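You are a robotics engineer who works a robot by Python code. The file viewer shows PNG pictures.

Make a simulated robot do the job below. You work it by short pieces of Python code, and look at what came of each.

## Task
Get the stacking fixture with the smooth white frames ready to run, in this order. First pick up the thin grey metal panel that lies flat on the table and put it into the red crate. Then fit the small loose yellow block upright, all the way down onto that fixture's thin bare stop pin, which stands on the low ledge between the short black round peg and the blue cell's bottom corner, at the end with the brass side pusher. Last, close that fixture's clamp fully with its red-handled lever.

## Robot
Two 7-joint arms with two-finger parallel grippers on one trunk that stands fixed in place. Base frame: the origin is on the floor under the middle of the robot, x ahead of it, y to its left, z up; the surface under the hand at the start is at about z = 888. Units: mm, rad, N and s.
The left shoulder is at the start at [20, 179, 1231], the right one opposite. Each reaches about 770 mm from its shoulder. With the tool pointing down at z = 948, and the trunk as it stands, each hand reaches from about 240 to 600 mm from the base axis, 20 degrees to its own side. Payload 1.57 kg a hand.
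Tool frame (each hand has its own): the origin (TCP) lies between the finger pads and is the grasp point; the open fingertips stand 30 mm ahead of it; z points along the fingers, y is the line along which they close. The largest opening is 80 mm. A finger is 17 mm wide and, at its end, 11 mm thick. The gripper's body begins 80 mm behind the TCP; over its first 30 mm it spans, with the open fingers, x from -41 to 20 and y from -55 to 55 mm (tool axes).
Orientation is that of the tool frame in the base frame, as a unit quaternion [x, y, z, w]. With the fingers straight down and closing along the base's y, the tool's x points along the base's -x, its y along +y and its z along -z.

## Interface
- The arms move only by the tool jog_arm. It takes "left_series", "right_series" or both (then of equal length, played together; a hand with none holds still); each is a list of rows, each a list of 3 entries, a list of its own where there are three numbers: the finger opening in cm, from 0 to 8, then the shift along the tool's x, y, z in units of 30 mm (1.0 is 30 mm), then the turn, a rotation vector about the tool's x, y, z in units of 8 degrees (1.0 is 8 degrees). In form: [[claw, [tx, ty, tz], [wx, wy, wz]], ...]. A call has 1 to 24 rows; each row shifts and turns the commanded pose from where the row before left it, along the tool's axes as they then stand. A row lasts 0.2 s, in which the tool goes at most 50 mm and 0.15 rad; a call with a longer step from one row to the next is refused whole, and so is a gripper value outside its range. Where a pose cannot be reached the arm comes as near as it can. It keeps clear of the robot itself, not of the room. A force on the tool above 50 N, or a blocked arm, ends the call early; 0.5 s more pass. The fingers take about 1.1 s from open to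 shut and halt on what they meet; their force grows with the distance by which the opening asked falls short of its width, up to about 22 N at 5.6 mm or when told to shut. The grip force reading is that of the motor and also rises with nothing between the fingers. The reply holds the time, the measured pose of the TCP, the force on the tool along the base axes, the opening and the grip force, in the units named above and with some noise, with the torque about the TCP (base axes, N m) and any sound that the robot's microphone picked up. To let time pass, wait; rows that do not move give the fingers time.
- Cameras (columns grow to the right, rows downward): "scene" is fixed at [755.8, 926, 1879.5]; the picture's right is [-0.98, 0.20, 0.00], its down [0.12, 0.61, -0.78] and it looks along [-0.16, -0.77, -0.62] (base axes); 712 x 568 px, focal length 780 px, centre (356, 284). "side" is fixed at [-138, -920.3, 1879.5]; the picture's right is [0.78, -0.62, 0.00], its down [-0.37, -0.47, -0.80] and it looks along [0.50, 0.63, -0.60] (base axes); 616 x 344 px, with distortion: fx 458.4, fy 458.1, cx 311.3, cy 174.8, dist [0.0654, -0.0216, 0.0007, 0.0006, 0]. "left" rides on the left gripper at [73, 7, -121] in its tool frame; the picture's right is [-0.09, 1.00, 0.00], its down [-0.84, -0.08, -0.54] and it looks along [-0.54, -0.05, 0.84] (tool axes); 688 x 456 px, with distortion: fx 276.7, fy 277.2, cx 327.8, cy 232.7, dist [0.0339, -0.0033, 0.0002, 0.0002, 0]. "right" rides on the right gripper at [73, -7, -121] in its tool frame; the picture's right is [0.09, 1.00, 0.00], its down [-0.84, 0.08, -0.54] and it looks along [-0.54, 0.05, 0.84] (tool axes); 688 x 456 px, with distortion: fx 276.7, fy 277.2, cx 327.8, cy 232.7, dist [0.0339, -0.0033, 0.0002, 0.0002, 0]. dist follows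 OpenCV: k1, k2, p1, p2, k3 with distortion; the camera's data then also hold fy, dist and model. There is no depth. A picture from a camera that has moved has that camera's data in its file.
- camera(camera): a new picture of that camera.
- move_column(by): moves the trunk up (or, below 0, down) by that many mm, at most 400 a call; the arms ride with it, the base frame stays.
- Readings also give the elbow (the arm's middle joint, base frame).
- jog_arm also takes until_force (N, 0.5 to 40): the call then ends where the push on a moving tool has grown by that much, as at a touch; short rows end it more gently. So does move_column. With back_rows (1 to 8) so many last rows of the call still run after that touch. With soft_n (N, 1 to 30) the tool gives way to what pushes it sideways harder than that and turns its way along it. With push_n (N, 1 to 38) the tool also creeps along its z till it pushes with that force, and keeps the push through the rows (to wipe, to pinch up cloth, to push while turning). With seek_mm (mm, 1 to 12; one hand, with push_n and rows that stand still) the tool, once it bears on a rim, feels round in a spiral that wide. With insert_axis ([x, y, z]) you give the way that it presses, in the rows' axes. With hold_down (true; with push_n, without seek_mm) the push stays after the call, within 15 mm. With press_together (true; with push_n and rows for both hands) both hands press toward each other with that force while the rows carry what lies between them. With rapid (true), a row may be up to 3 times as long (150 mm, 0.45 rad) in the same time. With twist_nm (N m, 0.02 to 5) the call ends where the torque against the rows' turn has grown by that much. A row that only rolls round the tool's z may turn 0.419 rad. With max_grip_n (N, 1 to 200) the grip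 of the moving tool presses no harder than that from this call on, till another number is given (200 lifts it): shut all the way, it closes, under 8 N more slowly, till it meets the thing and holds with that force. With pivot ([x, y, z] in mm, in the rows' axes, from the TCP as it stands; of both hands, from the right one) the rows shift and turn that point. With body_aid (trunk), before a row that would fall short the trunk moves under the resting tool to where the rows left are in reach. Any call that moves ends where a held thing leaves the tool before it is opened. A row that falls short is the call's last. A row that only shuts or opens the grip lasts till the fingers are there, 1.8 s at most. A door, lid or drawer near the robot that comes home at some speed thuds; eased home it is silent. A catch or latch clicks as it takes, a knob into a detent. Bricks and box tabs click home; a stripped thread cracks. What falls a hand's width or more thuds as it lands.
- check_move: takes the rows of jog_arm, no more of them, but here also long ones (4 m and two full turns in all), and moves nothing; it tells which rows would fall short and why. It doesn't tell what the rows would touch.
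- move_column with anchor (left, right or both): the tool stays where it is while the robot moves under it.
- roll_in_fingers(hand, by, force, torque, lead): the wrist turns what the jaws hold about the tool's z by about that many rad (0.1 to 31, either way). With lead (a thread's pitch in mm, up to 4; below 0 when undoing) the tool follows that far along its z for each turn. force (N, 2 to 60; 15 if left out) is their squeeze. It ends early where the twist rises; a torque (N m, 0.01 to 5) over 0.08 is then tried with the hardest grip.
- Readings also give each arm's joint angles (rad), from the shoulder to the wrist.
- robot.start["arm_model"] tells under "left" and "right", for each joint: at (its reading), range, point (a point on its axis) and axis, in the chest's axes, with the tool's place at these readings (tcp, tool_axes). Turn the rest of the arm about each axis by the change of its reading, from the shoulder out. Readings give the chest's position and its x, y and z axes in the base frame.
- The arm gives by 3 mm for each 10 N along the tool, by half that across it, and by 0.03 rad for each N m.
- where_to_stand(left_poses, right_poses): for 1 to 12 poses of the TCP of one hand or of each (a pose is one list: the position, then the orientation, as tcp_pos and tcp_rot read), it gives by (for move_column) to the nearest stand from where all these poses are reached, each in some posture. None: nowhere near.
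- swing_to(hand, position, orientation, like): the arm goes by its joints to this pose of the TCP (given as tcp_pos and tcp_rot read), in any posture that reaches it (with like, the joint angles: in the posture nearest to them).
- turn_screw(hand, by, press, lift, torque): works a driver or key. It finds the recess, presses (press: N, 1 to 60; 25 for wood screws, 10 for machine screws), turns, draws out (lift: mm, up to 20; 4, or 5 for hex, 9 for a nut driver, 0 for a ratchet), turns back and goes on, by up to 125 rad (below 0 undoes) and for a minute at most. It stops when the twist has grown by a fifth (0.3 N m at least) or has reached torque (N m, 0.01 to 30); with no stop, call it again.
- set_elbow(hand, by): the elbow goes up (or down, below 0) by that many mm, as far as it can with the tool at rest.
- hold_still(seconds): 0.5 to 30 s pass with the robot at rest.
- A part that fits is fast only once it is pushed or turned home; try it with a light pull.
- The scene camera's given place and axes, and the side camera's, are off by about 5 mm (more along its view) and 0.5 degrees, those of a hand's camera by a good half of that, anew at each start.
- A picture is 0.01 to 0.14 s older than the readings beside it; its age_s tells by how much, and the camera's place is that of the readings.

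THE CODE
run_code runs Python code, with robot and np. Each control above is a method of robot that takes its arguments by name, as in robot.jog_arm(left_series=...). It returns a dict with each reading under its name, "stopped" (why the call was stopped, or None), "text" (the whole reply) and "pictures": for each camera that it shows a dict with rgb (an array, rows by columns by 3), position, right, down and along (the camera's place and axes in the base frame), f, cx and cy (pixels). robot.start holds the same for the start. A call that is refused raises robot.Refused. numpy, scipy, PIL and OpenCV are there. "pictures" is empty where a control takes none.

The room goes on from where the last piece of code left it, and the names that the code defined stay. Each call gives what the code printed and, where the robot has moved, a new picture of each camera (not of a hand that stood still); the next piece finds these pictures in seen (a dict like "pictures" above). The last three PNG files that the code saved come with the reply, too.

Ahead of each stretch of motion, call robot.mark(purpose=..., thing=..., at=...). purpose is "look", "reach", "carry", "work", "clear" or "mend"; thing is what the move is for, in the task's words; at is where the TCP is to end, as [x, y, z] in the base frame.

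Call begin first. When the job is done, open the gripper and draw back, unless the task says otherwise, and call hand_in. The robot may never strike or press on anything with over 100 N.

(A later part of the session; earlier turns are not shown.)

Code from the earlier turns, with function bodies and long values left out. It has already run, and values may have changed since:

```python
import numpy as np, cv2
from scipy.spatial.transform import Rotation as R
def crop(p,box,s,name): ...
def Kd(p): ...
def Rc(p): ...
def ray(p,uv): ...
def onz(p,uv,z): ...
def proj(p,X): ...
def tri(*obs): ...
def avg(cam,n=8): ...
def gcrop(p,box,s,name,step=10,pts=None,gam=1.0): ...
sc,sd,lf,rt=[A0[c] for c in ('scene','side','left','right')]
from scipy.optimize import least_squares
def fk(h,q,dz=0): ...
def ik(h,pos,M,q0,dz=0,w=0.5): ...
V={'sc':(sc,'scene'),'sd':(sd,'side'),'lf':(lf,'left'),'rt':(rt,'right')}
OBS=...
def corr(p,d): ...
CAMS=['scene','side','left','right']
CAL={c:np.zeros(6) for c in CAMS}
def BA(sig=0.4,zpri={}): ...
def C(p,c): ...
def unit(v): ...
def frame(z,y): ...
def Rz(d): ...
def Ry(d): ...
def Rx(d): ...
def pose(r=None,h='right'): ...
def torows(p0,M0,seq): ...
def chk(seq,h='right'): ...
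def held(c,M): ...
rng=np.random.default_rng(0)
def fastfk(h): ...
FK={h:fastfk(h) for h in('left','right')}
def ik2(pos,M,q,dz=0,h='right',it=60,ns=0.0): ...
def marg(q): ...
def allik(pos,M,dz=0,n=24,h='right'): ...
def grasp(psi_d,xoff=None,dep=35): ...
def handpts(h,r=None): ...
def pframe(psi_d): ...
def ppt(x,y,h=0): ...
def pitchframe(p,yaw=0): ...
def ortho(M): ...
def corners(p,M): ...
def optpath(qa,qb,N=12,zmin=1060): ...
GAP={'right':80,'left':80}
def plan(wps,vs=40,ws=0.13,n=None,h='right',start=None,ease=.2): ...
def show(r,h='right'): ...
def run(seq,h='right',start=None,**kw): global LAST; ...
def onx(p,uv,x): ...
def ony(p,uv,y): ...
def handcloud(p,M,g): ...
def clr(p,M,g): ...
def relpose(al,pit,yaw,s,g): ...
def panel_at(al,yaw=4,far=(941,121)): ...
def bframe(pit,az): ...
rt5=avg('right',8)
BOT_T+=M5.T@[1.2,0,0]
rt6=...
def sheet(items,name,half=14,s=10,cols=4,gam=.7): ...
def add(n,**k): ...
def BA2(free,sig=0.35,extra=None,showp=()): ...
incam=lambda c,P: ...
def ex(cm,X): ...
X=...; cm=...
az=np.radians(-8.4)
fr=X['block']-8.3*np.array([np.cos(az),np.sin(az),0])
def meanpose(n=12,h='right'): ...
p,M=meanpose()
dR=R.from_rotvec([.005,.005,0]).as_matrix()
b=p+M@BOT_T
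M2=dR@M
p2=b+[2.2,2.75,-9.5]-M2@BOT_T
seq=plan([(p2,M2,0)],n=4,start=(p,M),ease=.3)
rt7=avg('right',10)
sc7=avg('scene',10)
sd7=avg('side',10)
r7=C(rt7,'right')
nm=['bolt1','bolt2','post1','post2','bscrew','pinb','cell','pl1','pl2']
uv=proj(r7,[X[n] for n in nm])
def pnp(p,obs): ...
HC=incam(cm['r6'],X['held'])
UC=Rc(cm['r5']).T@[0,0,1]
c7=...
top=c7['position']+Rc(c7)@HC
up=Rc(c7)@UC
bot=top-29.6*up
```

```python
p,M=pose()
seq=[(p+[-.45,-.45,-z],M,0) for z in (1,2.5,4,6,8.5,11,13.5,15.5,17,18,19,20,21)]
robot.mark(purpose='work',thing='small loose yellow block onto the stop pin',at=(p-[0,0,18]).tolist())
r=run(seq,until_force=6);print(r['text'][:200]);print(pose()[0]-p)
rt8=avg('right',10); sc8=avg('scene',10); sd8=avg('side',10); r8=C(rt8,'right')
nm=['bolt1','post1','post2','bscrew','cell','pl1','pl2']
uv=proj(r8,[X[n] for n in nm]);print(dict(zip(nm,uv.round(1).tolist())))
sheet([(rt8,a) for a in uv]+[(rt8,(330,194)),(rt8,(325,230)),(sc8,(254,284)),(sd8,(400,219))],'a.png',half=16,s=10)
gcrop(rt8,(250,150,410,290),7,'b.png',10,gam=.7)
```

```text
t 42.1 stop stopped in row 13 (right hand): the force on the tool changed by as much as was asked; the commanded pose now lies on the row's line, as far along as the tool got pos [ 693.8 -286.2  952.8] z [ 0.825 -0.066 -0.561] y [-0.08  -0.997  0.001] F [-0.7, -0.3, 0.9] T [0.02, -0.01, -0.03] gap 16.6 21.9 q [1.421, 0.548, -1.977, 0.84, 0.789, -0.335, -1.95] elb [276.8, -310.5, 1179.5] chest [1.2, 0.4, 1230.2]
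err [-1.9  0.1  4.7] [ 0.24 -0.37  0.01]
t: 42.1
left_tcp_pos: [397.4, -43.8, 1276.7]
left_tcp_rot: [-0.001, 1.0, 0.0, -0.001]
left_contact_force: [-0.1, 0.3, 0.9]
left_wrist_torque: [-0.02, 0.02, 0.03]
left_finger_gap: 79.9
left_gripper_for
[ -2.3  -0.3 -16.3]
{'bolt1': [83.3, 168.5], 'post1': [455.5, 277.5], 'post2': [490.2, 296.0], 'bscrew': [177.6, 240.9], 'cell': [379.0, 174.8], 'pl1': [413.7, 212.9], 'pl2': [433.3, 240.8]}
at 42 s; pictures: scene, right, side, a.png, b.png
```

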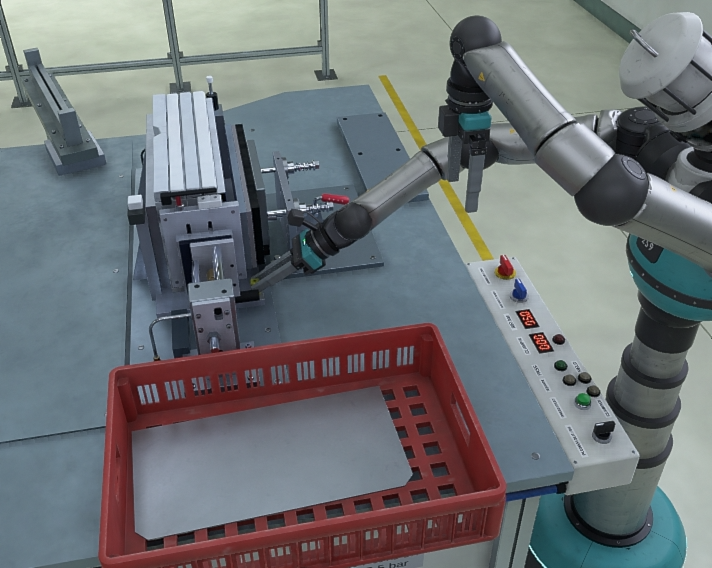

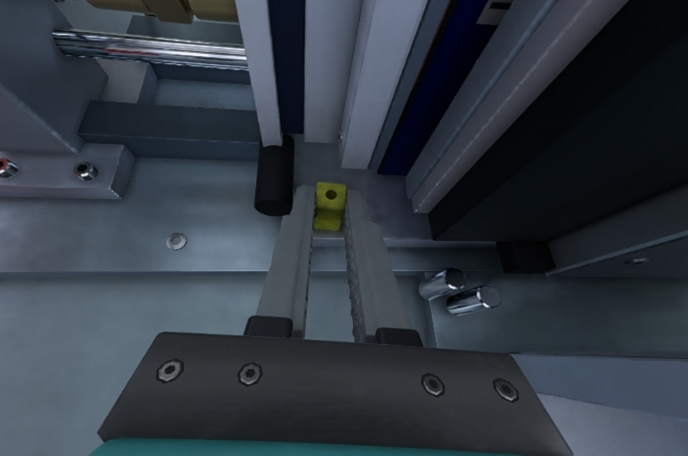

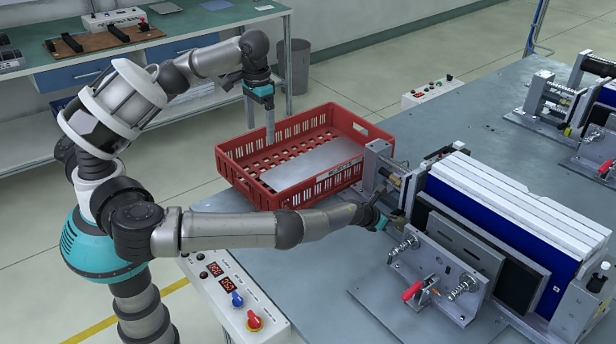

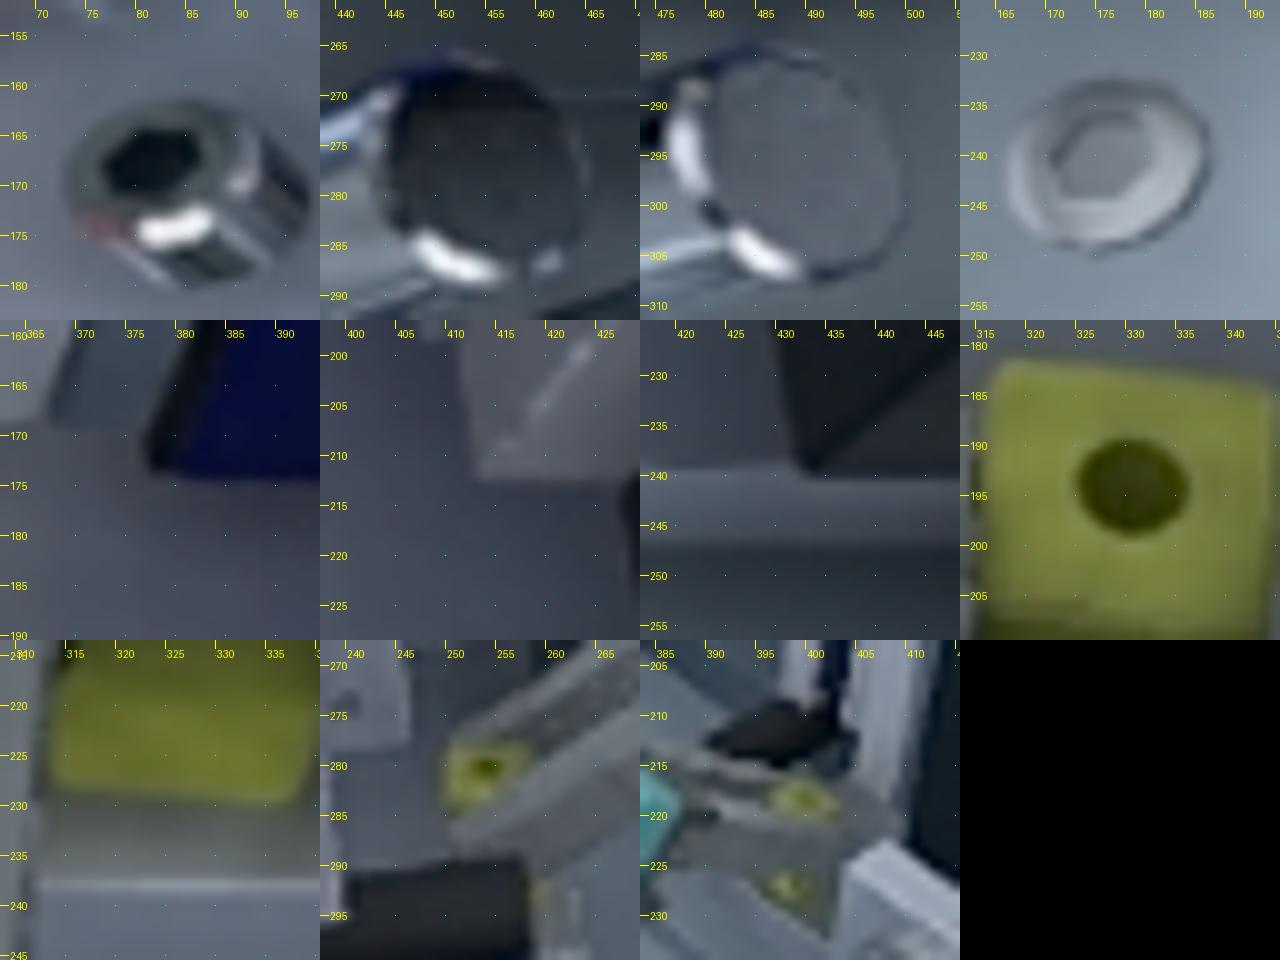

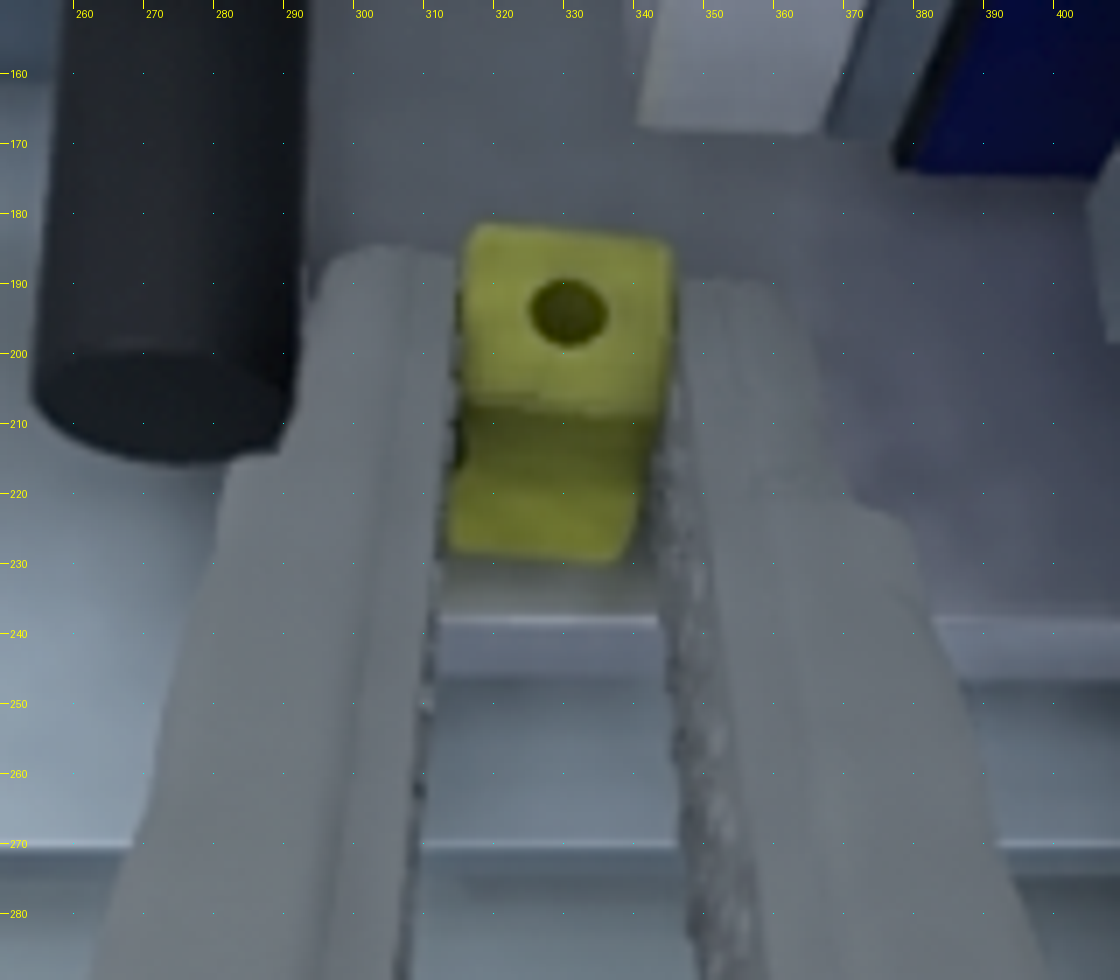

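```python
c8=pnp(rt8,dict(bolt1=(81.7,167.8),post1=(454.3,277),post2=(489,295.6),bscrew=(176.2,240.5),cell=(378,173.9),pl1=(413,212.4),pl2=(432.3,240)))
top=c8['position']+Rc(c8)@HC;up=Rc(c8)@UC;bot=top-29.6*up
print(top,up,bot,X['pinb']-bot,proj(cm['sc'],top),proj(cm['sd'],top))
print(r['text'][-500:])
print('cell bottom edge',X['cell'],'ledge edge',onx(c8,(326,238),X['ledge'][0]))
```

```text
[-0.1 -0.   0.1 -0.1  0.1 -0.1  0.1 -0.1  0.2  0.2 -0.4 -0.1 -0.   0.2] [ 0.535  0.013  0.21  -0.111  0.038  0.008]
[ 713.356 -288.374  949.782] [-0.003  0.001  1.   ] [ 713.443 -288.391  920.182] [ 0.134 -0.732 -1.601] [254.295 280.148] [399.945 218.466]
 21.9
right_joint angles: [1.421, 0.548, -1.977, 0.84, 0.789, -0.335, -1.95]
right_elbow: [276.8, -310.5, 1179.5]
right joints allow a turn about the tool's z of: [6.283, -1.745]
trunk travel left (down, up): [-283.0, 287.0]
chest position: [1.2, 0.4, 1230.2]
chest axes: [[1.0, 0.0, 0.0001], [0.0, 1.0, -0.0001], [-0.0001, 0.0001, 1.0]]
stopped in row 13 (right hand): the force on the tool changed by as much as was asked; the commanded pose now lies on the row's line, as far along as the tool got
cell bottom edge [ 748.437 -326.4    919.626] ledge edge [ 699.681 -287.921  918.24 ]
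at 42 s; pictures: none, as the robot has not moved
```

```python
p,M=pose()
seq=[(p+[0,-.3,-z],M,0) for z in (1.5,3,4,4,4,4)]
robot.mark(purpose='work',thing='small loose yellow block onto the stop pin',at=(p-[0,0,2]).tolist())
r=run(seq);print(r['text'][-650:])
rt9=avg('right',10); sc9=avg('scene',10); sd9=avg('side',10); r9=C(rt9,'right')
uv=proj(r9,[X[n] for n in nm])
sheet([(rt9,a) for a in uv]+[(rt9,(330,194)),(rt9,(325,230)),(sc9,(254,284)),(sd9,(400,219))],'a.png',half=16,s=10)
```

```text
t 43.4 stop None pos [ 693.7 -286.5  952.8] z [ 0.827 -0.064 -0.559] y [-0.077 -0.997 -0.   ] F [0.2, -0.3, 7.1] T [-0.02, -0.11, 0.0] gap 16.6 22.3 q [1.421, 0.546, -1.981, 0.831, 0.805, -0.326, -1.96] elb [278.3, -309.5, 1182.0] chest [-0.5, -0.8, 1230.1]
err [-0.1  0.   4. ] [ 0.04 -0.16  0.15]
14, 1.079, 1.878, -2.011, 1.166]
left_elbow: [280.4, 163.9, 1366.1]
right_tcp_pos: [693.7, -286.5, 952.8]
right_tcp_rot: [0.882, -0.034, 0.469, 0.018]
right_contact_force: [0.2, -0.3, 7.1]
right_mean force: [-0.42, 0.36, 6.89]
right_wrist_torque: [-0.02, -0.11, 0.0]
right_finger_gap: 16.6
right_gripper_force: 22.3
right_joint angles: [1.421, 0.546, -1.981, 0.831, 0.805, -0.326, -1.96]
right_elbow: [278.3, -309.5, 1182.0]
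right joints allow a turn about the tool's z of: [6.283, -1.745]
trunk travel left (down, up): [-283.0, 287.0]
chest position: [-0.5, -0.8, 1230.1]
chest axes: [[1.0, 0.0, 0.0006], [0.0, 1.0, -0.0003], [-0.0006, 0.0003, 1.0]]
at 43 s; pictures: scene, side, a.png
```

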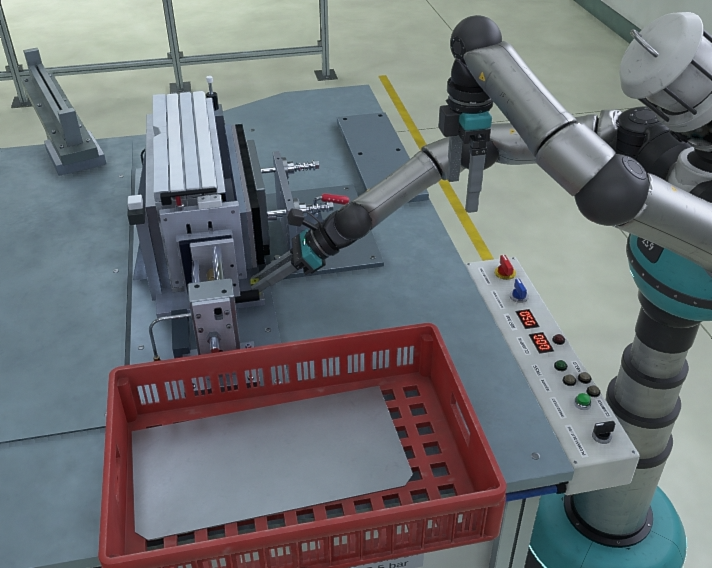

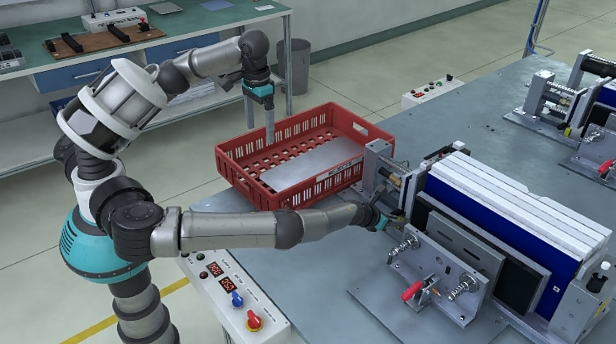

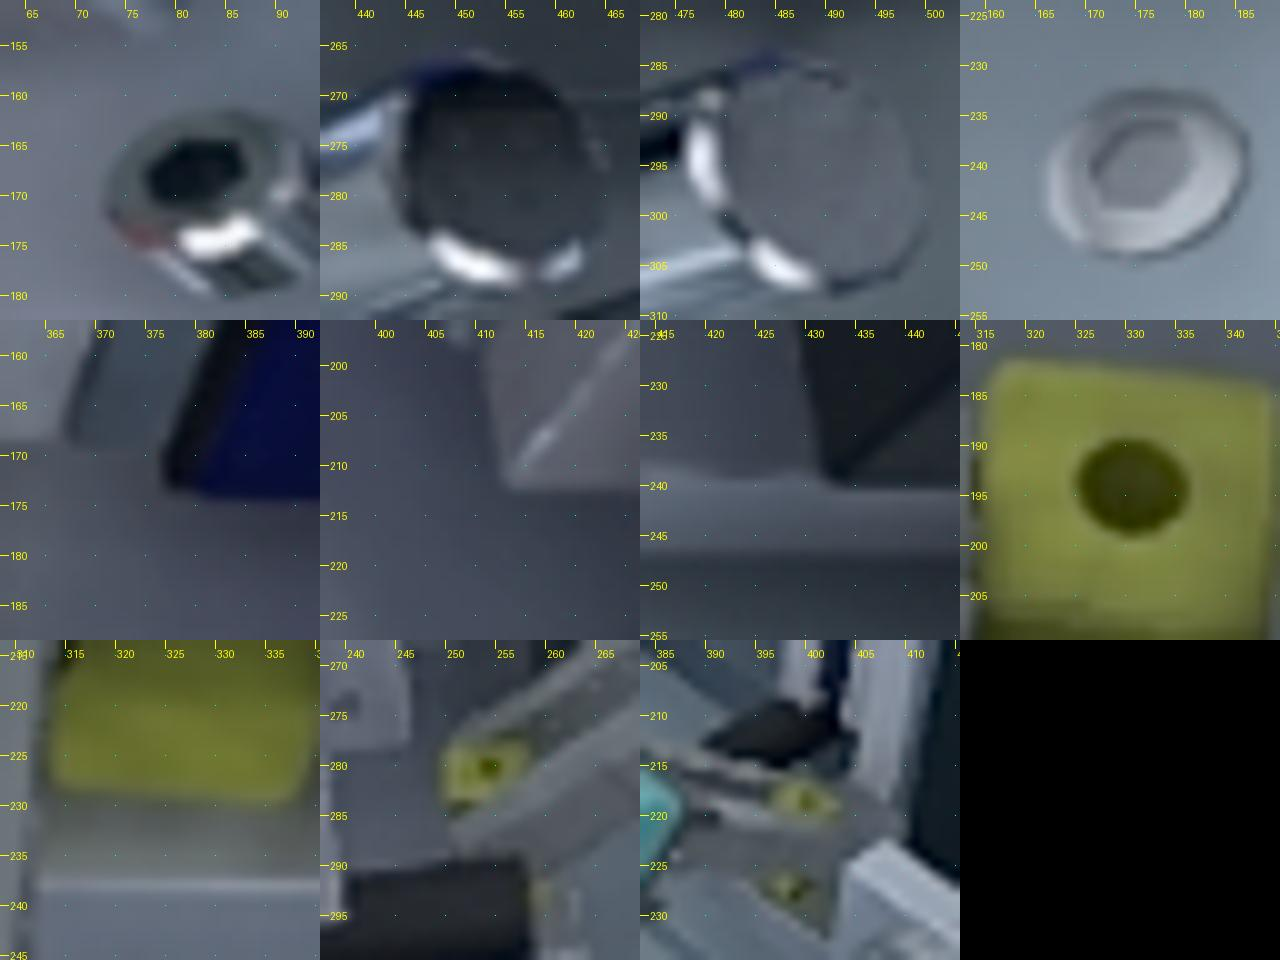

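```python
def flow(a,b,pts):
    g=lambda p:cv2.cvtColor(p['rgb'],cv2.COLOR_RGB2GRAY)
    n,st,_=cv2.calcOpticalFlowPyrLK(g(a),g(b),np.float32(pts).reshape(-1,1,2),None,winSize=(17,17),maxLevel=1)
    return n.reshape(-1,2)
O8=dict(bolt1=(81.7,167.8),post1=(454.3,277),post2=(489,295.6),bscrew=(176.2,240.5),cell=(378,173.9),pl1=(413,212.4),pl2=(432.3,240))
def where():
    q=avg('right',6); n=flow(rt8,q,list(O8.values())+[(330.7,194.1)]); c=pnp(q,dict(zip(O8,n[:-1]))); print('block top',c['position']+Rc(c)@HC,'hole px',n[-1]); return q
p,M=pose()
r=run([(p+[0,0,-z],M,0) for z in (2,4,6,6,6,6)]);print([l for l in r['text'].split('\n') if 'mean' in l or 'sound' in l or 'click' in l]);where()
p,M=pose()
r=run([(p+[0,0,z],M,0) for z in (4,8,10.5,12,12,12,12)]);print([l for l in r['text'].split('\n') if 'mean' in l or 'sound' in l or 'click' in l]);where()
```

```text
t 44.7 stop None pos [ 693.6 -286.5  952.6] z [ 0.829 -0.062 -0.555] y [-0.076 -0.997 -0.002] F [-3.2, 1.0, 15.3] T [-0.03, -0.11, 0.01] gap 16.6 22.0 q [1.412, 0.545, -1.974, 0.824, 0.785, -0.319, -1.948] elb [279.6, -306.7, 1178.2] chest [-1.6, 0.9, 1229.0]
err [-0.1  0.   5.8] [ 0.09 -0.26  0.05]
['left_mean force: [0.06, 0.22, -0.14]', 'right_mean force: [-3.75, 1.04, 15.34]']
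[-0.1 -0.   0.1  0.   0.  -0.2 -0.  -0.   0.3  0.5  0.  -0.3 -0.3  0.1] [ 0.067  0.476 -0.782 -0.281 -0.185  0.009]
block top [ 713.354 -288.802  949.537] hole px [330.71  194.122]
t 46.2 stop None pos [ 694.3 -285.6  953.9] z [ 0.821 -0.069 -0.566] y [-0.082 -0.997  0.002] F [0.1, 1.1, -0.3] T [-0.01, 0.0, 0.0] gap 16.6 22.1 q [1.431, 0.55, -1.988, 0.846, 0.824, -0.339, -1.972] elb [277.4, -310.5, 1183.4] chest [-0.4, 0.7, 1229.5]
err [  0.7   0.9 -10.7] [-0.17  0.78 -0.36]
['left_mean force: [0.25, 0.15, 0.18]', 'right_mean force: [1.1, 0.08, -0.53]']
[-0.1 -0.   0.   0.   0.1 -0.1  0.1 -0.   0.2  0.1 -0.2 -0.2 -0.1  0.2] [-1.208  1.366 -1.073 -0.146 -0.145 -0.066]
block top [ 712.654 -288.403  950.966] hole px [330.671 194.064]
at 46 s; pictures: scene, side
```

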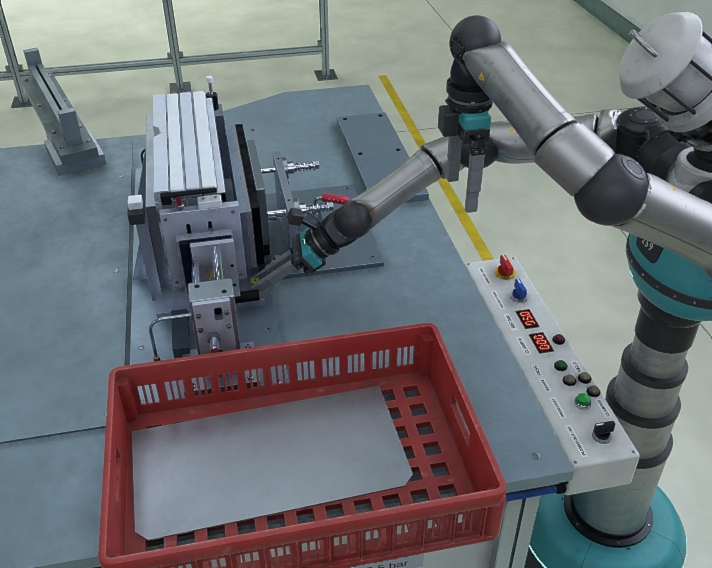

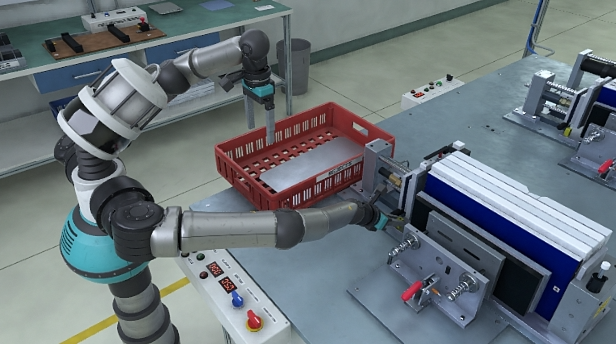

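```python
p,M=pose()
r=run([(p+[0.2,-.3,-z],M,0) for z in (1.5,2.8,2.8)])
p,M=pose()
pr=p-M[:,2]*60+[-70,0,0]
robot.mark(purpose='clear',thing='small loose yellow block',at=pr.tolist())
r=robot.jog_arm(right_series=[[2.2,[0,0,0],[0,0,0]]]);LAST=r;show(r);GAP['right']=22
if r['right_finger_gap']>19:
    seq=plan([(p-M[:,2]*14+[-6,0,0],M,22),(p-M[:,2]*30+[-18,0,0],M,22),(pr,M,36)],start=(p,M),vs=20,ease=.35)
    r=run(seq,start=(p,M))
    rt10=avg('right',10);r10=C(rt10,'right');sc10=avg('scene',8);sd10=avg('side',8)
    u,v=proj(r10,X['pin']).astype(int)
    gcrop(rt10,(u-55,v-45,u+55,v+45),11,'a.png',5,gam=.7)
    gcrop(sd10,(370,190,440,260),14,'b.png',10,gam=.7)
```

```text
t 47.1 stop None pos [ 694.1 -285.5  952.3] z [ 0.821 -0.069 -0.566] y [-0.082 -0.997  0.002] F [0.2, -0.1, 1.4] T [0.04, -0.06, -0.01] gap 16.6 21.8 q [1.426, 0.548, -1.986, 0.84, 0.817, -0.333, -1.969] elb [279.7, -310.1, 1183.0] chest [-0.6, 0.7, 1229.5]
err [-0.4  0.4  1.2] [0. 0. 0.]
t 47.8 stop None pos [ 693.4 -287.6  951. ] z [ 0.823 -0.063 -0.565] y [-0.075 -0.997  0.001] F [-0.2, -2.1, 2.3] T [0.05, -0.01, -0.01] gap 22.1 0.1 q [1.422, 0.55, -1.986, 0.836, 0.813, -0.326, -1.97] elb [277.9, -307.5, 1179.5] chest [-0.6, 0.4, 1229.5]
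t 50.3 stop None pos [ 575.3 -282.5  985. ] z [ 0.824 -0.066 -0.563] y [-0.077 -0.997  0.005] F [-0.1, -0.1, 0.0] T [-0.02, -0.04, -0.01] gap 34.3 0.1 q [1.464, 1.014, -1.859, 1.698, 0.382, -0.731, -1.684] elb [193.3, -415.2, 1203.6] chest [-0.4, 0.7, 1229.5]
err [ 0.5 -1.1 -1.3] [-0.17 -0.25  0.3 ]
at 50 s; pictures: scene, right, side, a.png, b.png
```

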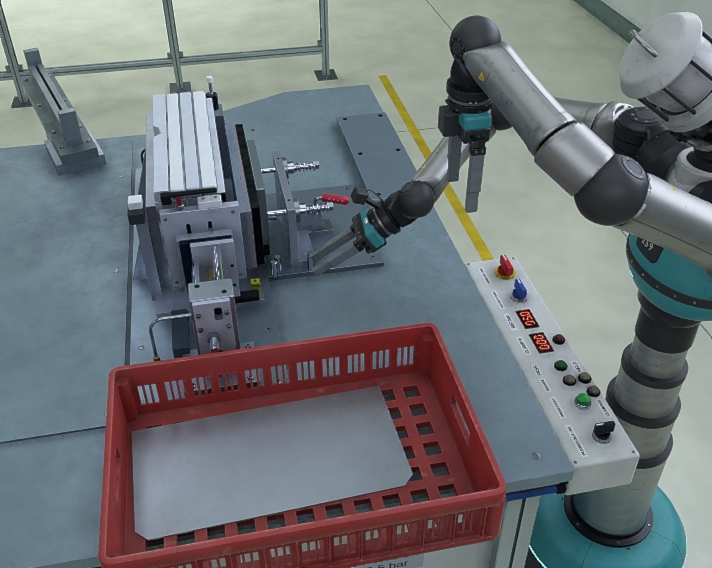

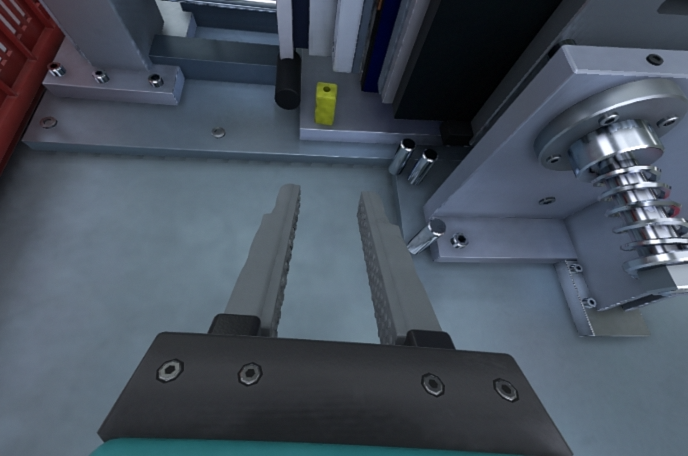

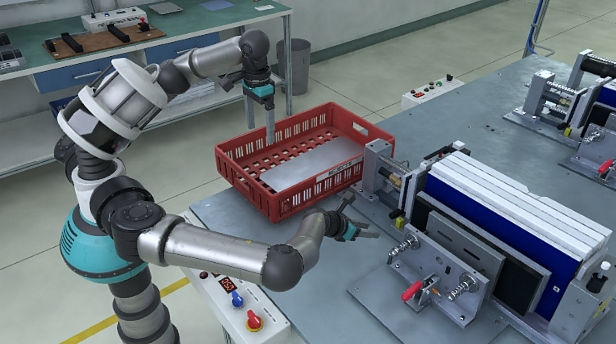

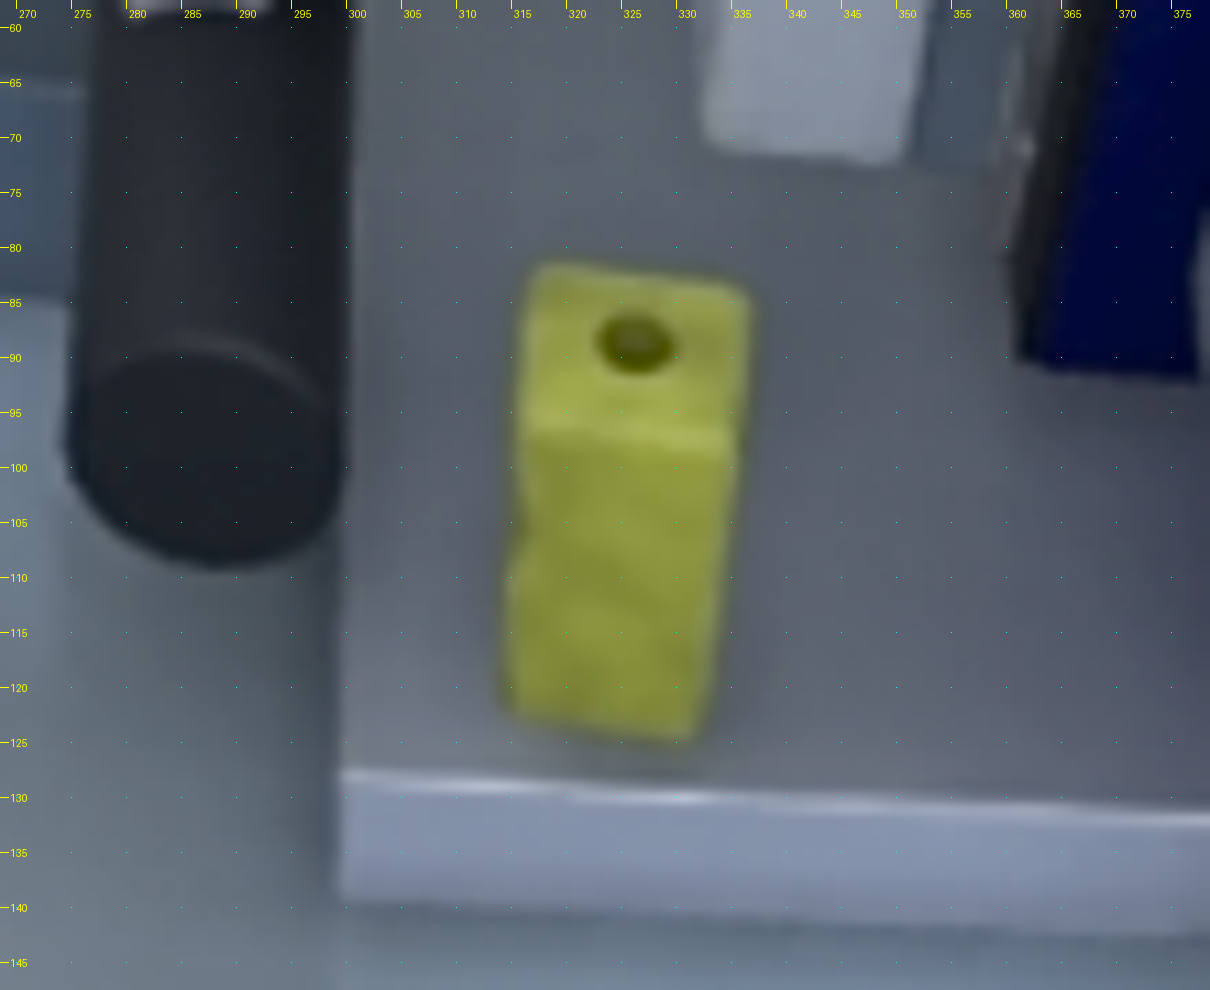

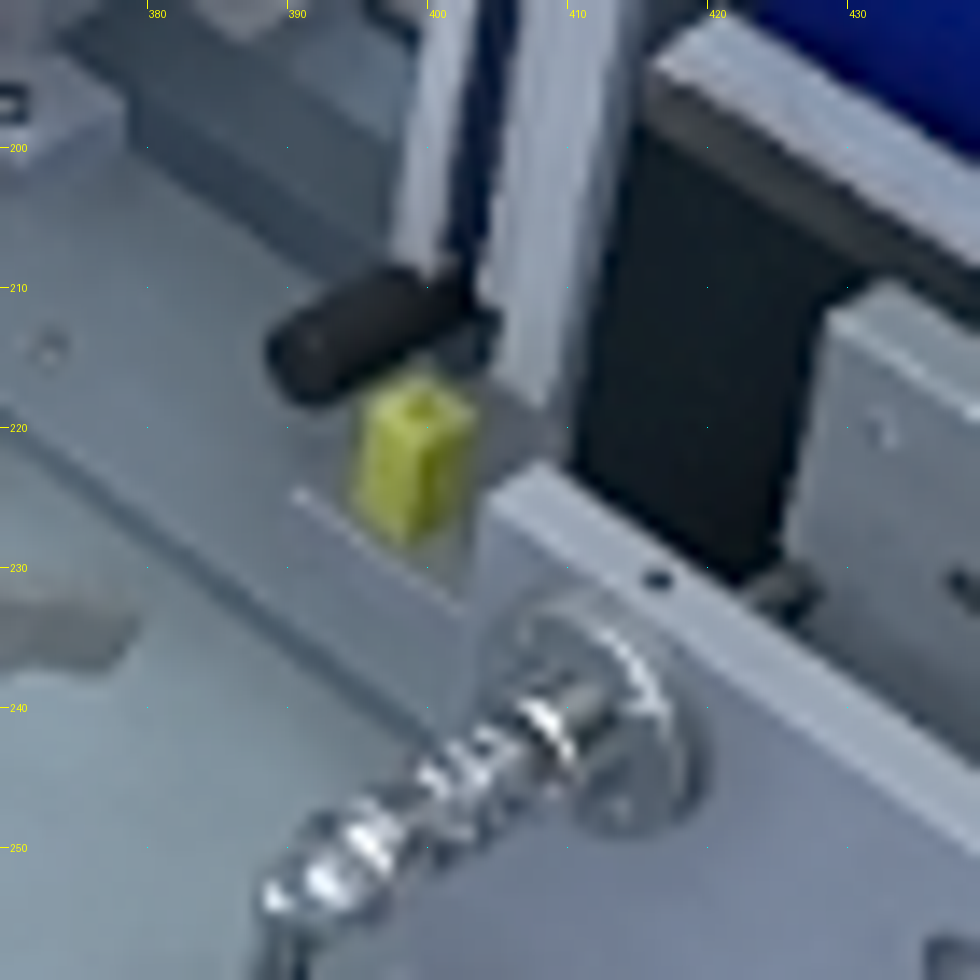

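```python
c10=pnp(rt10,dict(ledge=(299.2,128),peg=(287,98.3),cell=(361.3,90.8)))
print('top',tri((c10,(326.3,88.8)),(cm['sc'],(254.2,280.3)),(cm['sd'],(399.9,218.7))))
print('bottom edge',onx(c10,(323,124.3),705.2),'ledge edge',onx(c10,(323,129.4),699.7),'cell',onx(c10,(370,91.5),748.4))
scc,sdc,lfc=cm['sc'],cm['sd'],cm['lf']
print('rod1 end',tri((scc,(333,205.5)),(sdc,(393,253)),(lfc,(107,238))))
print('rod2 end',tri((scc,(318.5,164.5)),(sdc,(449.5,297.5))))
print('handle end',tri((scc,(348.7,200.5)),(sdc,(403,298)),(lfc,(55.5,199))))
print('handle root',tri((scc,(321.3,196.8)),(sdc,(419.5,282.5)),(lfc,(68.8,231.5))))
print('bend',tri((scc,(315,199)),(sdc,(423.5,281.5)),(lfc,(75,236))))
print('rivet L',ony(lfc,(96,230),-493),ony(lfc,(96,230),-496),'rivet R',ony(sdc,(426.7,291.7),-512),ony(sdc,(426.7,291.7),-516))
print('orange',ony(sdc,(432,288.5),-514),ony(sdc,(440,295),-545))
print('plunger',ony(scc,(272,217.5),-503))
gcrop(sc10,(285,180,360,245),14,'a.png',5,gam=.7)
gcrop(sd10,(392,262,452,322),16,'b.png',5,gam=.7)
gcrop(lf,(40,185,130,275),12,'c.png',5,gam=.7)
```

```text
[-0.3  0.   0.3  0.   0.  -0.1] [-0.271  0.096  0.01   0.015 -0.059  0.006]
top (array([ 713.3, -288.6,  949.1]), [[-0.1, -0.1], [0.1, 0.1], [0.1, -0.0]])
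bottom edge [ 705.2   -288.056  918.34 ] ledge edge [ 699.7   -288.006  917.854] cell [ 748.4   -335.13   919.321]
rod1 end (array([ 536.7, -412.9, 1020.9]), [[-1.8, -0.4], [-0.8, -0.2], [-0.7, -1.7]])
rod2 end (array([ 535.4, -587.9, 1019.6]), [[-0.8, -0.5], [-0.9, 0.4]])
handle end (array([ 484.9, -501.8,  972.2]), [[-0.9, -0.7], [-0.4, 0.1], [0.5, -0.8]])
handle root (array([ 542. , -503. ,  986.9]), [[0.4, -0.1], [-0.0, 0.3], [0.5, 0.7]])
bend (array([ 555.4, -504.7,  981.8]), [[0.5, 0.0], [-0.1, 0.5], [0.3, 1.2]])
rivet L [ 560.773 -493.     951.36 ] [ 562.339 -496.     948.412] rivet R [ 567.91  -512.     942.546] [ 561.049 -516.     951.67 ]
orange [ 585.83  -514.     943.291] [ 574.801 -545.     957.038]
plunger [ 652.747 -503.     948.761]
at 50 s; pictures: a.png, b.png, c.png
```

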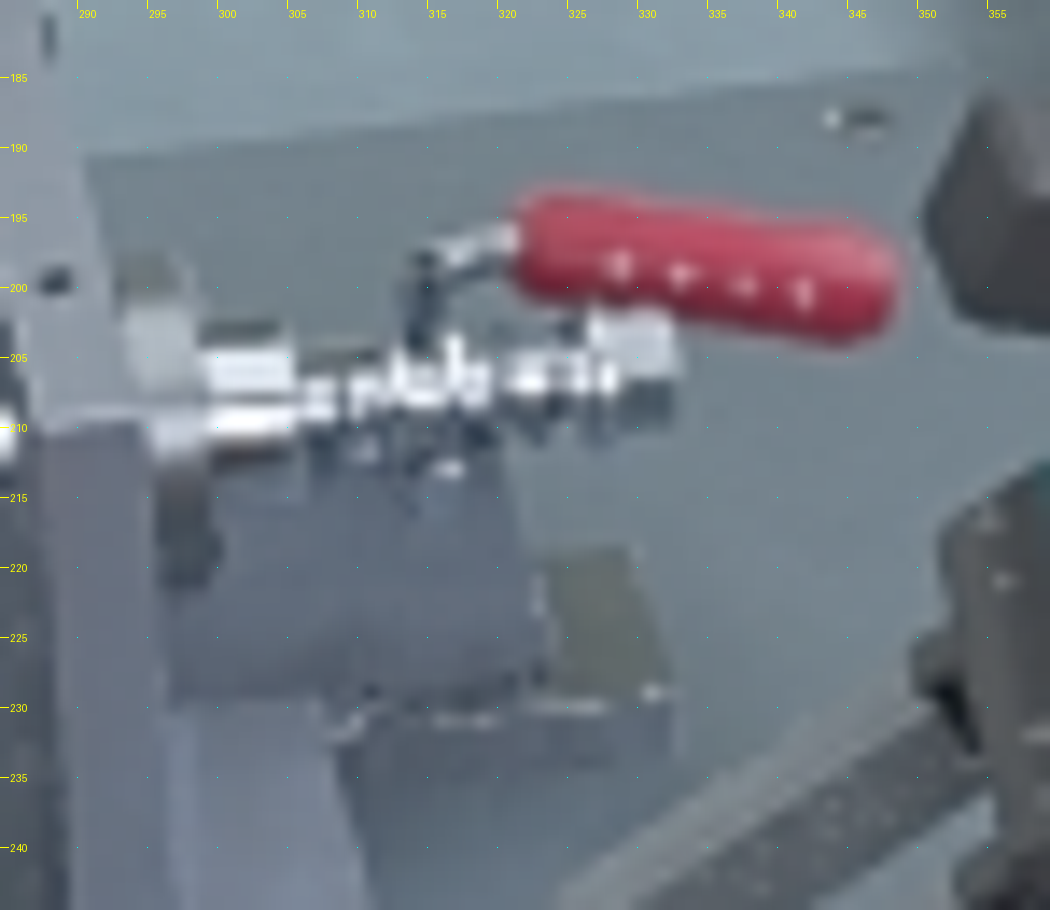

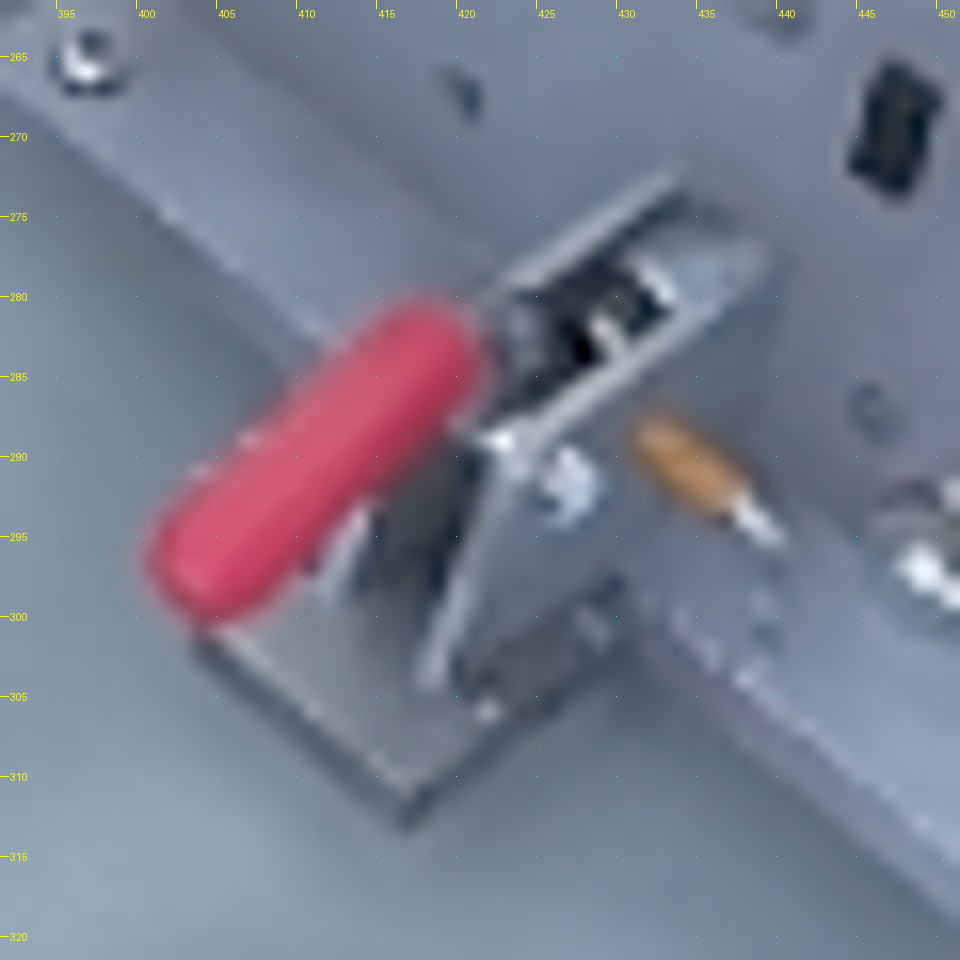

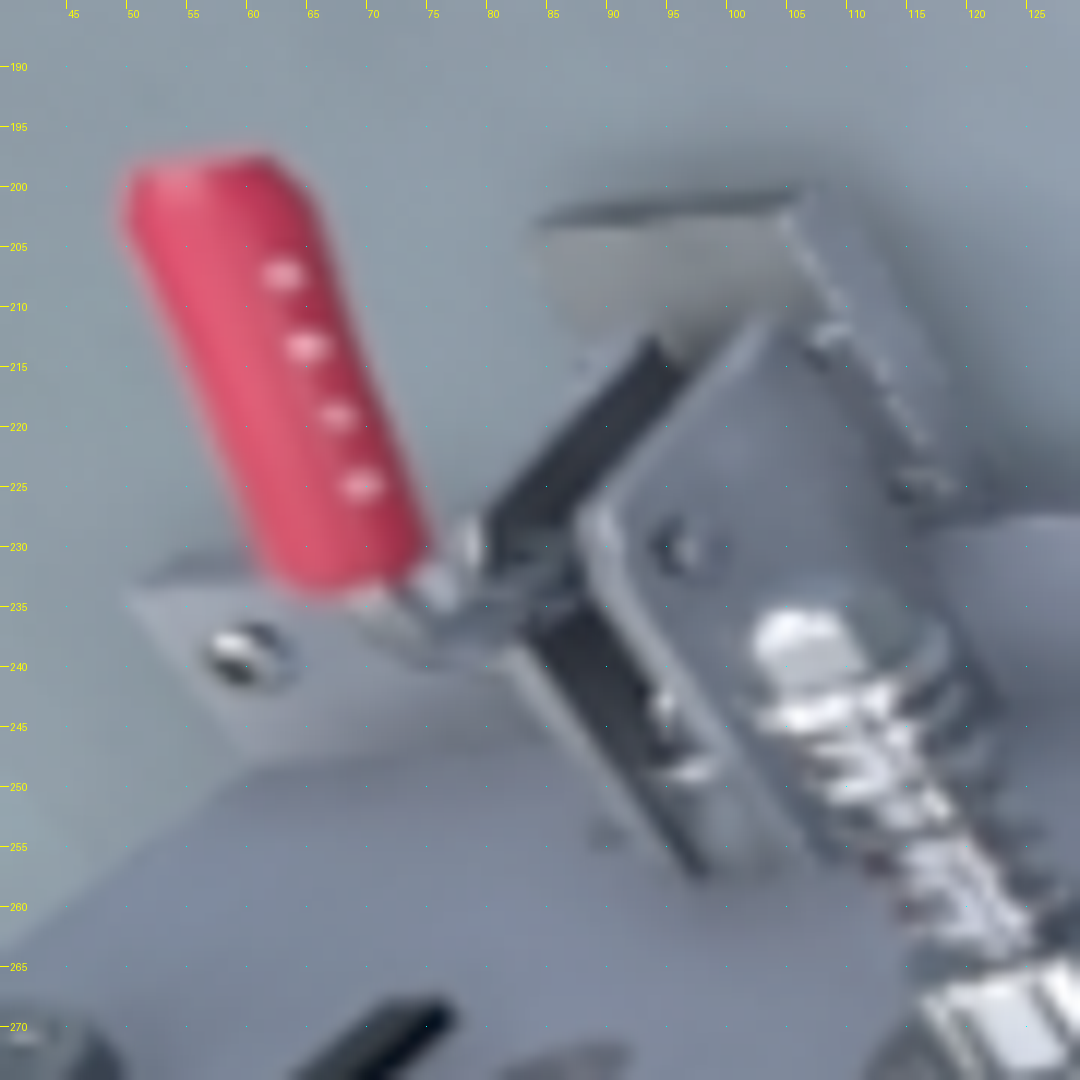

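```python
PV=np.array([561,-503,950.]);HE=np.array([485,-502.5,972.]);HR=np.array([542,-502.5,987.])
HG=HE+unit(HR-HE)*13
def lev(th,pit,g=0,d=20,HGp=None):
    P=PV+Ry(th)@((HG if HGp is None else HGp)-PV); M=bframe(pit,0); return P-M[:,2]*d,M,g
for p0_,p1_ in ((10,35),(20,40),(30,30),(15,15)):
    pg,Mg,_=lev(0,p0_)
    wp=[([490,-325,1000],bframe(30,-4),40),([440,-420,1005],bframe((30+p0_)/2,-2),46),(pg-Mg[:,2]*45+[0,0,8],Mg,48)]
    allw=wp+[lev(t,p0_+(p1_-p0_)*t/100) for t in (0,25,50,75,100)]
    q=np.array(LAST['right_joint angles'])
    for p,M,g in plan(allw,n=30,ease=0):
        q,e=ik2(np.array(p),M,q)
        if rng.random()<.3: print(np.round(p),q.round(2),round(e,1),FK['right'](q)[2][[3,5]].round().tolist())
    print(p0_,p1_);chk(allw);chk(wp+[lev(t,p0_) for t in (0,-20,-40)])
```

```text
[ 517. -305.  996.] [ 1.44  1.23 -1.86  1.95  0.24 -0.77 -1.62] 0.0 [[140.0, -444.0, 1207.0], [340.0, -292.0, 1107.0]]
[ 492. -323. 1000.] [ 1.42  1.35 -1.86  2.04  0.14 -0.74 -1.59] 0.0 [[108.0, -457.0, 1209.0], [311.0, -311.0, 1105.0]]
[ 481. -335. 1001.] [ 1.4   1.41 -1.86  2.06  0.08 -0.7  -1.56] 0.0 [[92.0, -461.0, 1211.0], [298.0, -323.0, 1103.0]]
[ 443. -404. 1005.] [ 1.33  1.63 -1.9   2.01 -0.42 -0.46 -1.18] 0.0 [[28.0, -471.0, 1220.0], [249.0, -396.0, 1083.0]]
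[ 440. -419. 1005.] [ 1.34  1.65 -1.93  1.97 -0.6  -0.42 -1.02] 0.0 [[22.0, -471.0, 1221.0], [243.0, -412.0, 1077.0]]
[ 457. -502.  984.] [ 1.36  1.51 -2.13  1.49 -1.57 -0.6   0.04] 0.0 [[58.0, -468.0, 1207.0], [250.0, -503.0, 1021.0]]
[ 485. -502.  985.] [ 1.38  1.44 -2.12  1.42 -1.57 -0.54  0.08] 0.0 [[79.0, -464.0, 1205.0], [279.0, -503.0, 1027.0]]
[ 490. -502.  998.] [ 1.44  1.47 -2.09  1.45 -1.6  -0.4   0.08] 0.0 [[72.0, -466.0, 1210.0], [287.0, -502.0, 1050.0]]
[ 539. -502. 1026.] [ 1.99  1.29 -2.56  1.33 -2.13 -0.11  0.8 ] 0.0 [[118.0, -454.0, 1248.0], [350.0, -502.0, 1119.0]]
[ 567. -502. 1025.] [ 1.96  1.12 -2.57  1.16 -2.86 -0.16  1.7 ] 24.8 [[159.0, -434.0, 1263.0], [395.0, -498.0, 1146.0]]
10 35
right hand would fall short: row 8 (row 8: joint 3, 5 at its end (1 is at the shoulder); short by 18.0 mm and 0.07 rad; another posture of the arm reaches the last pose; with body_aid the robot looks for a place from which the rows are in reach)
every row is in reach
[ 519. -304.  996.] [ 1.43  1.23 -1.85  1.95  0.23 -0.77 -1.61] 0.0 [[142.0, -444.0, 1207.0], [341.0, -291.0, 1106.0]]
[ 473. -344. 1002.] [ 1.4   1.45 -1.86  2.07  0.07 -0.67 -1.56] 0.0 [[80.0, -464.0, 1212.0], [289.0, -333.0, 1103.0]]
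[ 437. -475. 1005.] [ 1.7   1.71 -2.2   1.78 -0.9  -0.15 -0.75] 0.0 [[5.0, -470.0, 1212.0], [242.0, -473.0, 1083.0]]
[ 439. -502. 1003.] [ 2.35  1.86 -2.57  1.66 -1.    0.07 -0.83] 51.3 [[-12.0, -462.0, 1165.0], [246.0, -509.0, 1102.0]]
[ 480. -502.  982.] [ 2.34  1.88 -2.57  1.67 -0.53  0.03 -1.29] 241.5 [[-15.0, -461.0, 1163.0], [243.0, -506.0, 1097.0]]
[ 537. -502. 1028.] [ 2.05  1.27 -2.57  1.32 -0.57  0.12 -0.76] 0.7 [[120.0, -452.0, 1256.0], [360.0, -502.0, 1141.0]]
[ 582. -502. 1021.] [ 1.86  1.04 -2.48  0.99 -0.46  0.33 -0.72] 0.0 [[184.0, -420.0, 1256.0], [421.0, -503.0, 1156.0]]
20 40
every row is in reach
every row is in reach
[ 561. -286.  988.] [ 1.45  1.07 -1.85  1.77  0.32 -0.76 -1.65] 0.0 [[183.0, -420.0, 1203.0], [386.0, -272.0, 1103.0]]
[ 473. -344. 1002.] [ 1.41  1.45 -1.86  2.07  0.12 -0.67 -1.6 ] 0.0 [[81.0, -464.0, 1213.0], [292.0, -332.0, 1106.0]]
[ 464. -356. 1002.] [ 1.41  1.5  -1.87  2.07  0.12 -0.63 -1.62] 0.0 [[67.0, -467.0, 1215.0], [283.0, -345.0, 1107.0]]
[ 440. -458. 1009.] [ 1.32  1.69 -1.75  1.85  0.45 -0.21 -2.03] 0.0 [[13.0, -471.0, 1228.0], [258.0, -454.0, 1114.0]]
[ 442. -502. 1015.] [ 0.32  1.72 -0.87  1.67  1.15  0.04 -2.63] 0.0 [[31.0, -470.0, 1259.0], [260.0, -502.0, 1120.0]]
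[ 453. -502. 1004.] [ 0.12  1.68 -0.67  1.62  1.1   0.03 -2.58] 0.0 [[41.0, -470.0, 1247.0], [271.0, -502.0, 1109.0]]
[ 566. -502. 1025.] [-1.09  2.12  0.25  1.18  1.18  0.26 -2.19] 0.0 [[174.0, -423.0, 1280.0], [384.0, -503.0, 1130.0]]
30 30
every row is in reach
every row is in reach
[ 533. -297.  993.] [ 1.45  1.17 -1.85  1.9   0.27 -0.77 -1.63] 0.0 [[157.0, -436.0, 1206.0], [356.0, -283.0, 1106.0]]
[ 519. -304.  995.] [ 1.44  1.23 -1.85  1.95  0.24 -0.77 -1.62] 0.0 [[143.0, -443.0, 1207.0], [342.0, -290.0, 1107.0]]
[ 484. -332. 1001.] [ 1.41  1.39 -1.86  2.05  0.1  -0.71 -1.57] 0.0 [[97.0, -460.0, 1210.0], [301.0, -319.0, 1104.0]]
[ 441. -412. 1005.] [ 1.36  1.65 -1.9   2.   -0.35 -0.41 -1.25] 0.0 [[23.0, -471.0, 1221.0], [248.0, -404.0, 1088.0]]
[ 436. -473. 1004.] [ 1.53  1.69 -2.12  1.78 -1.22 -0.29 -0.42] 0.0 [[11.0, -471.0, 1217.0], [236.0, -470.0, 1068.0]]
[ 435. -502. 1000.] [ 1.54  1.66 -2.18  1.63 -1.66 -0.37  0.04] 0.0 [[17.0, -471.0, 1215.0], [232.0, -502.0, 1054.0]]
[ 462. -502.  985.] [ 1.52  1.53 -2.22  1.52 -1.59 -0.44  0.05] 0.0 [[53.0, -469.0, 1212.0], [259.0, -502.0, 1040.0]]
[ 486. -502.  990.] [ 1.53  1.46 -2.22  1.45 -1.58 -0.42  0.08] 0.0 [[75.0, -465.0, 1212.0], [284.0, -503.0, 1044.0]]
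[ 505. -502. 1013.] [ 1.58  1.45 -2.18  1.43 -1.6  -0.33  0.11] 0.0 [[79.0, -465.0, 1216.0], [302.0, -502.0, 1067.0]]
[ 519. -502. 1020.] [ 1.59  1.41 -2.18  1.4  -1.62 -0.31  0.14] 0.0 [[90.0, -462.0, 1217.0], [316.0, -502.0, 1074.0]]
[ 549. -502. 1023.] [ 1.59  1.3  -2.19  1.27 -1.66 -0.32  0.26] 0.0 [[120.0, -453.0, 1217.0], [346.0, -503.0, 1077.0]]
[ 564. -502. 1020.] [ 1.57  1.24 -2.2   1.19 -1.69 -0.33  0.33] 0.0 [[137.0, -446.0, 1215.0], [361.0, -503.0, 1074.0]]
15 15
every row is in reach
every row is in reach
at 50 s; pictures: scene, side
```

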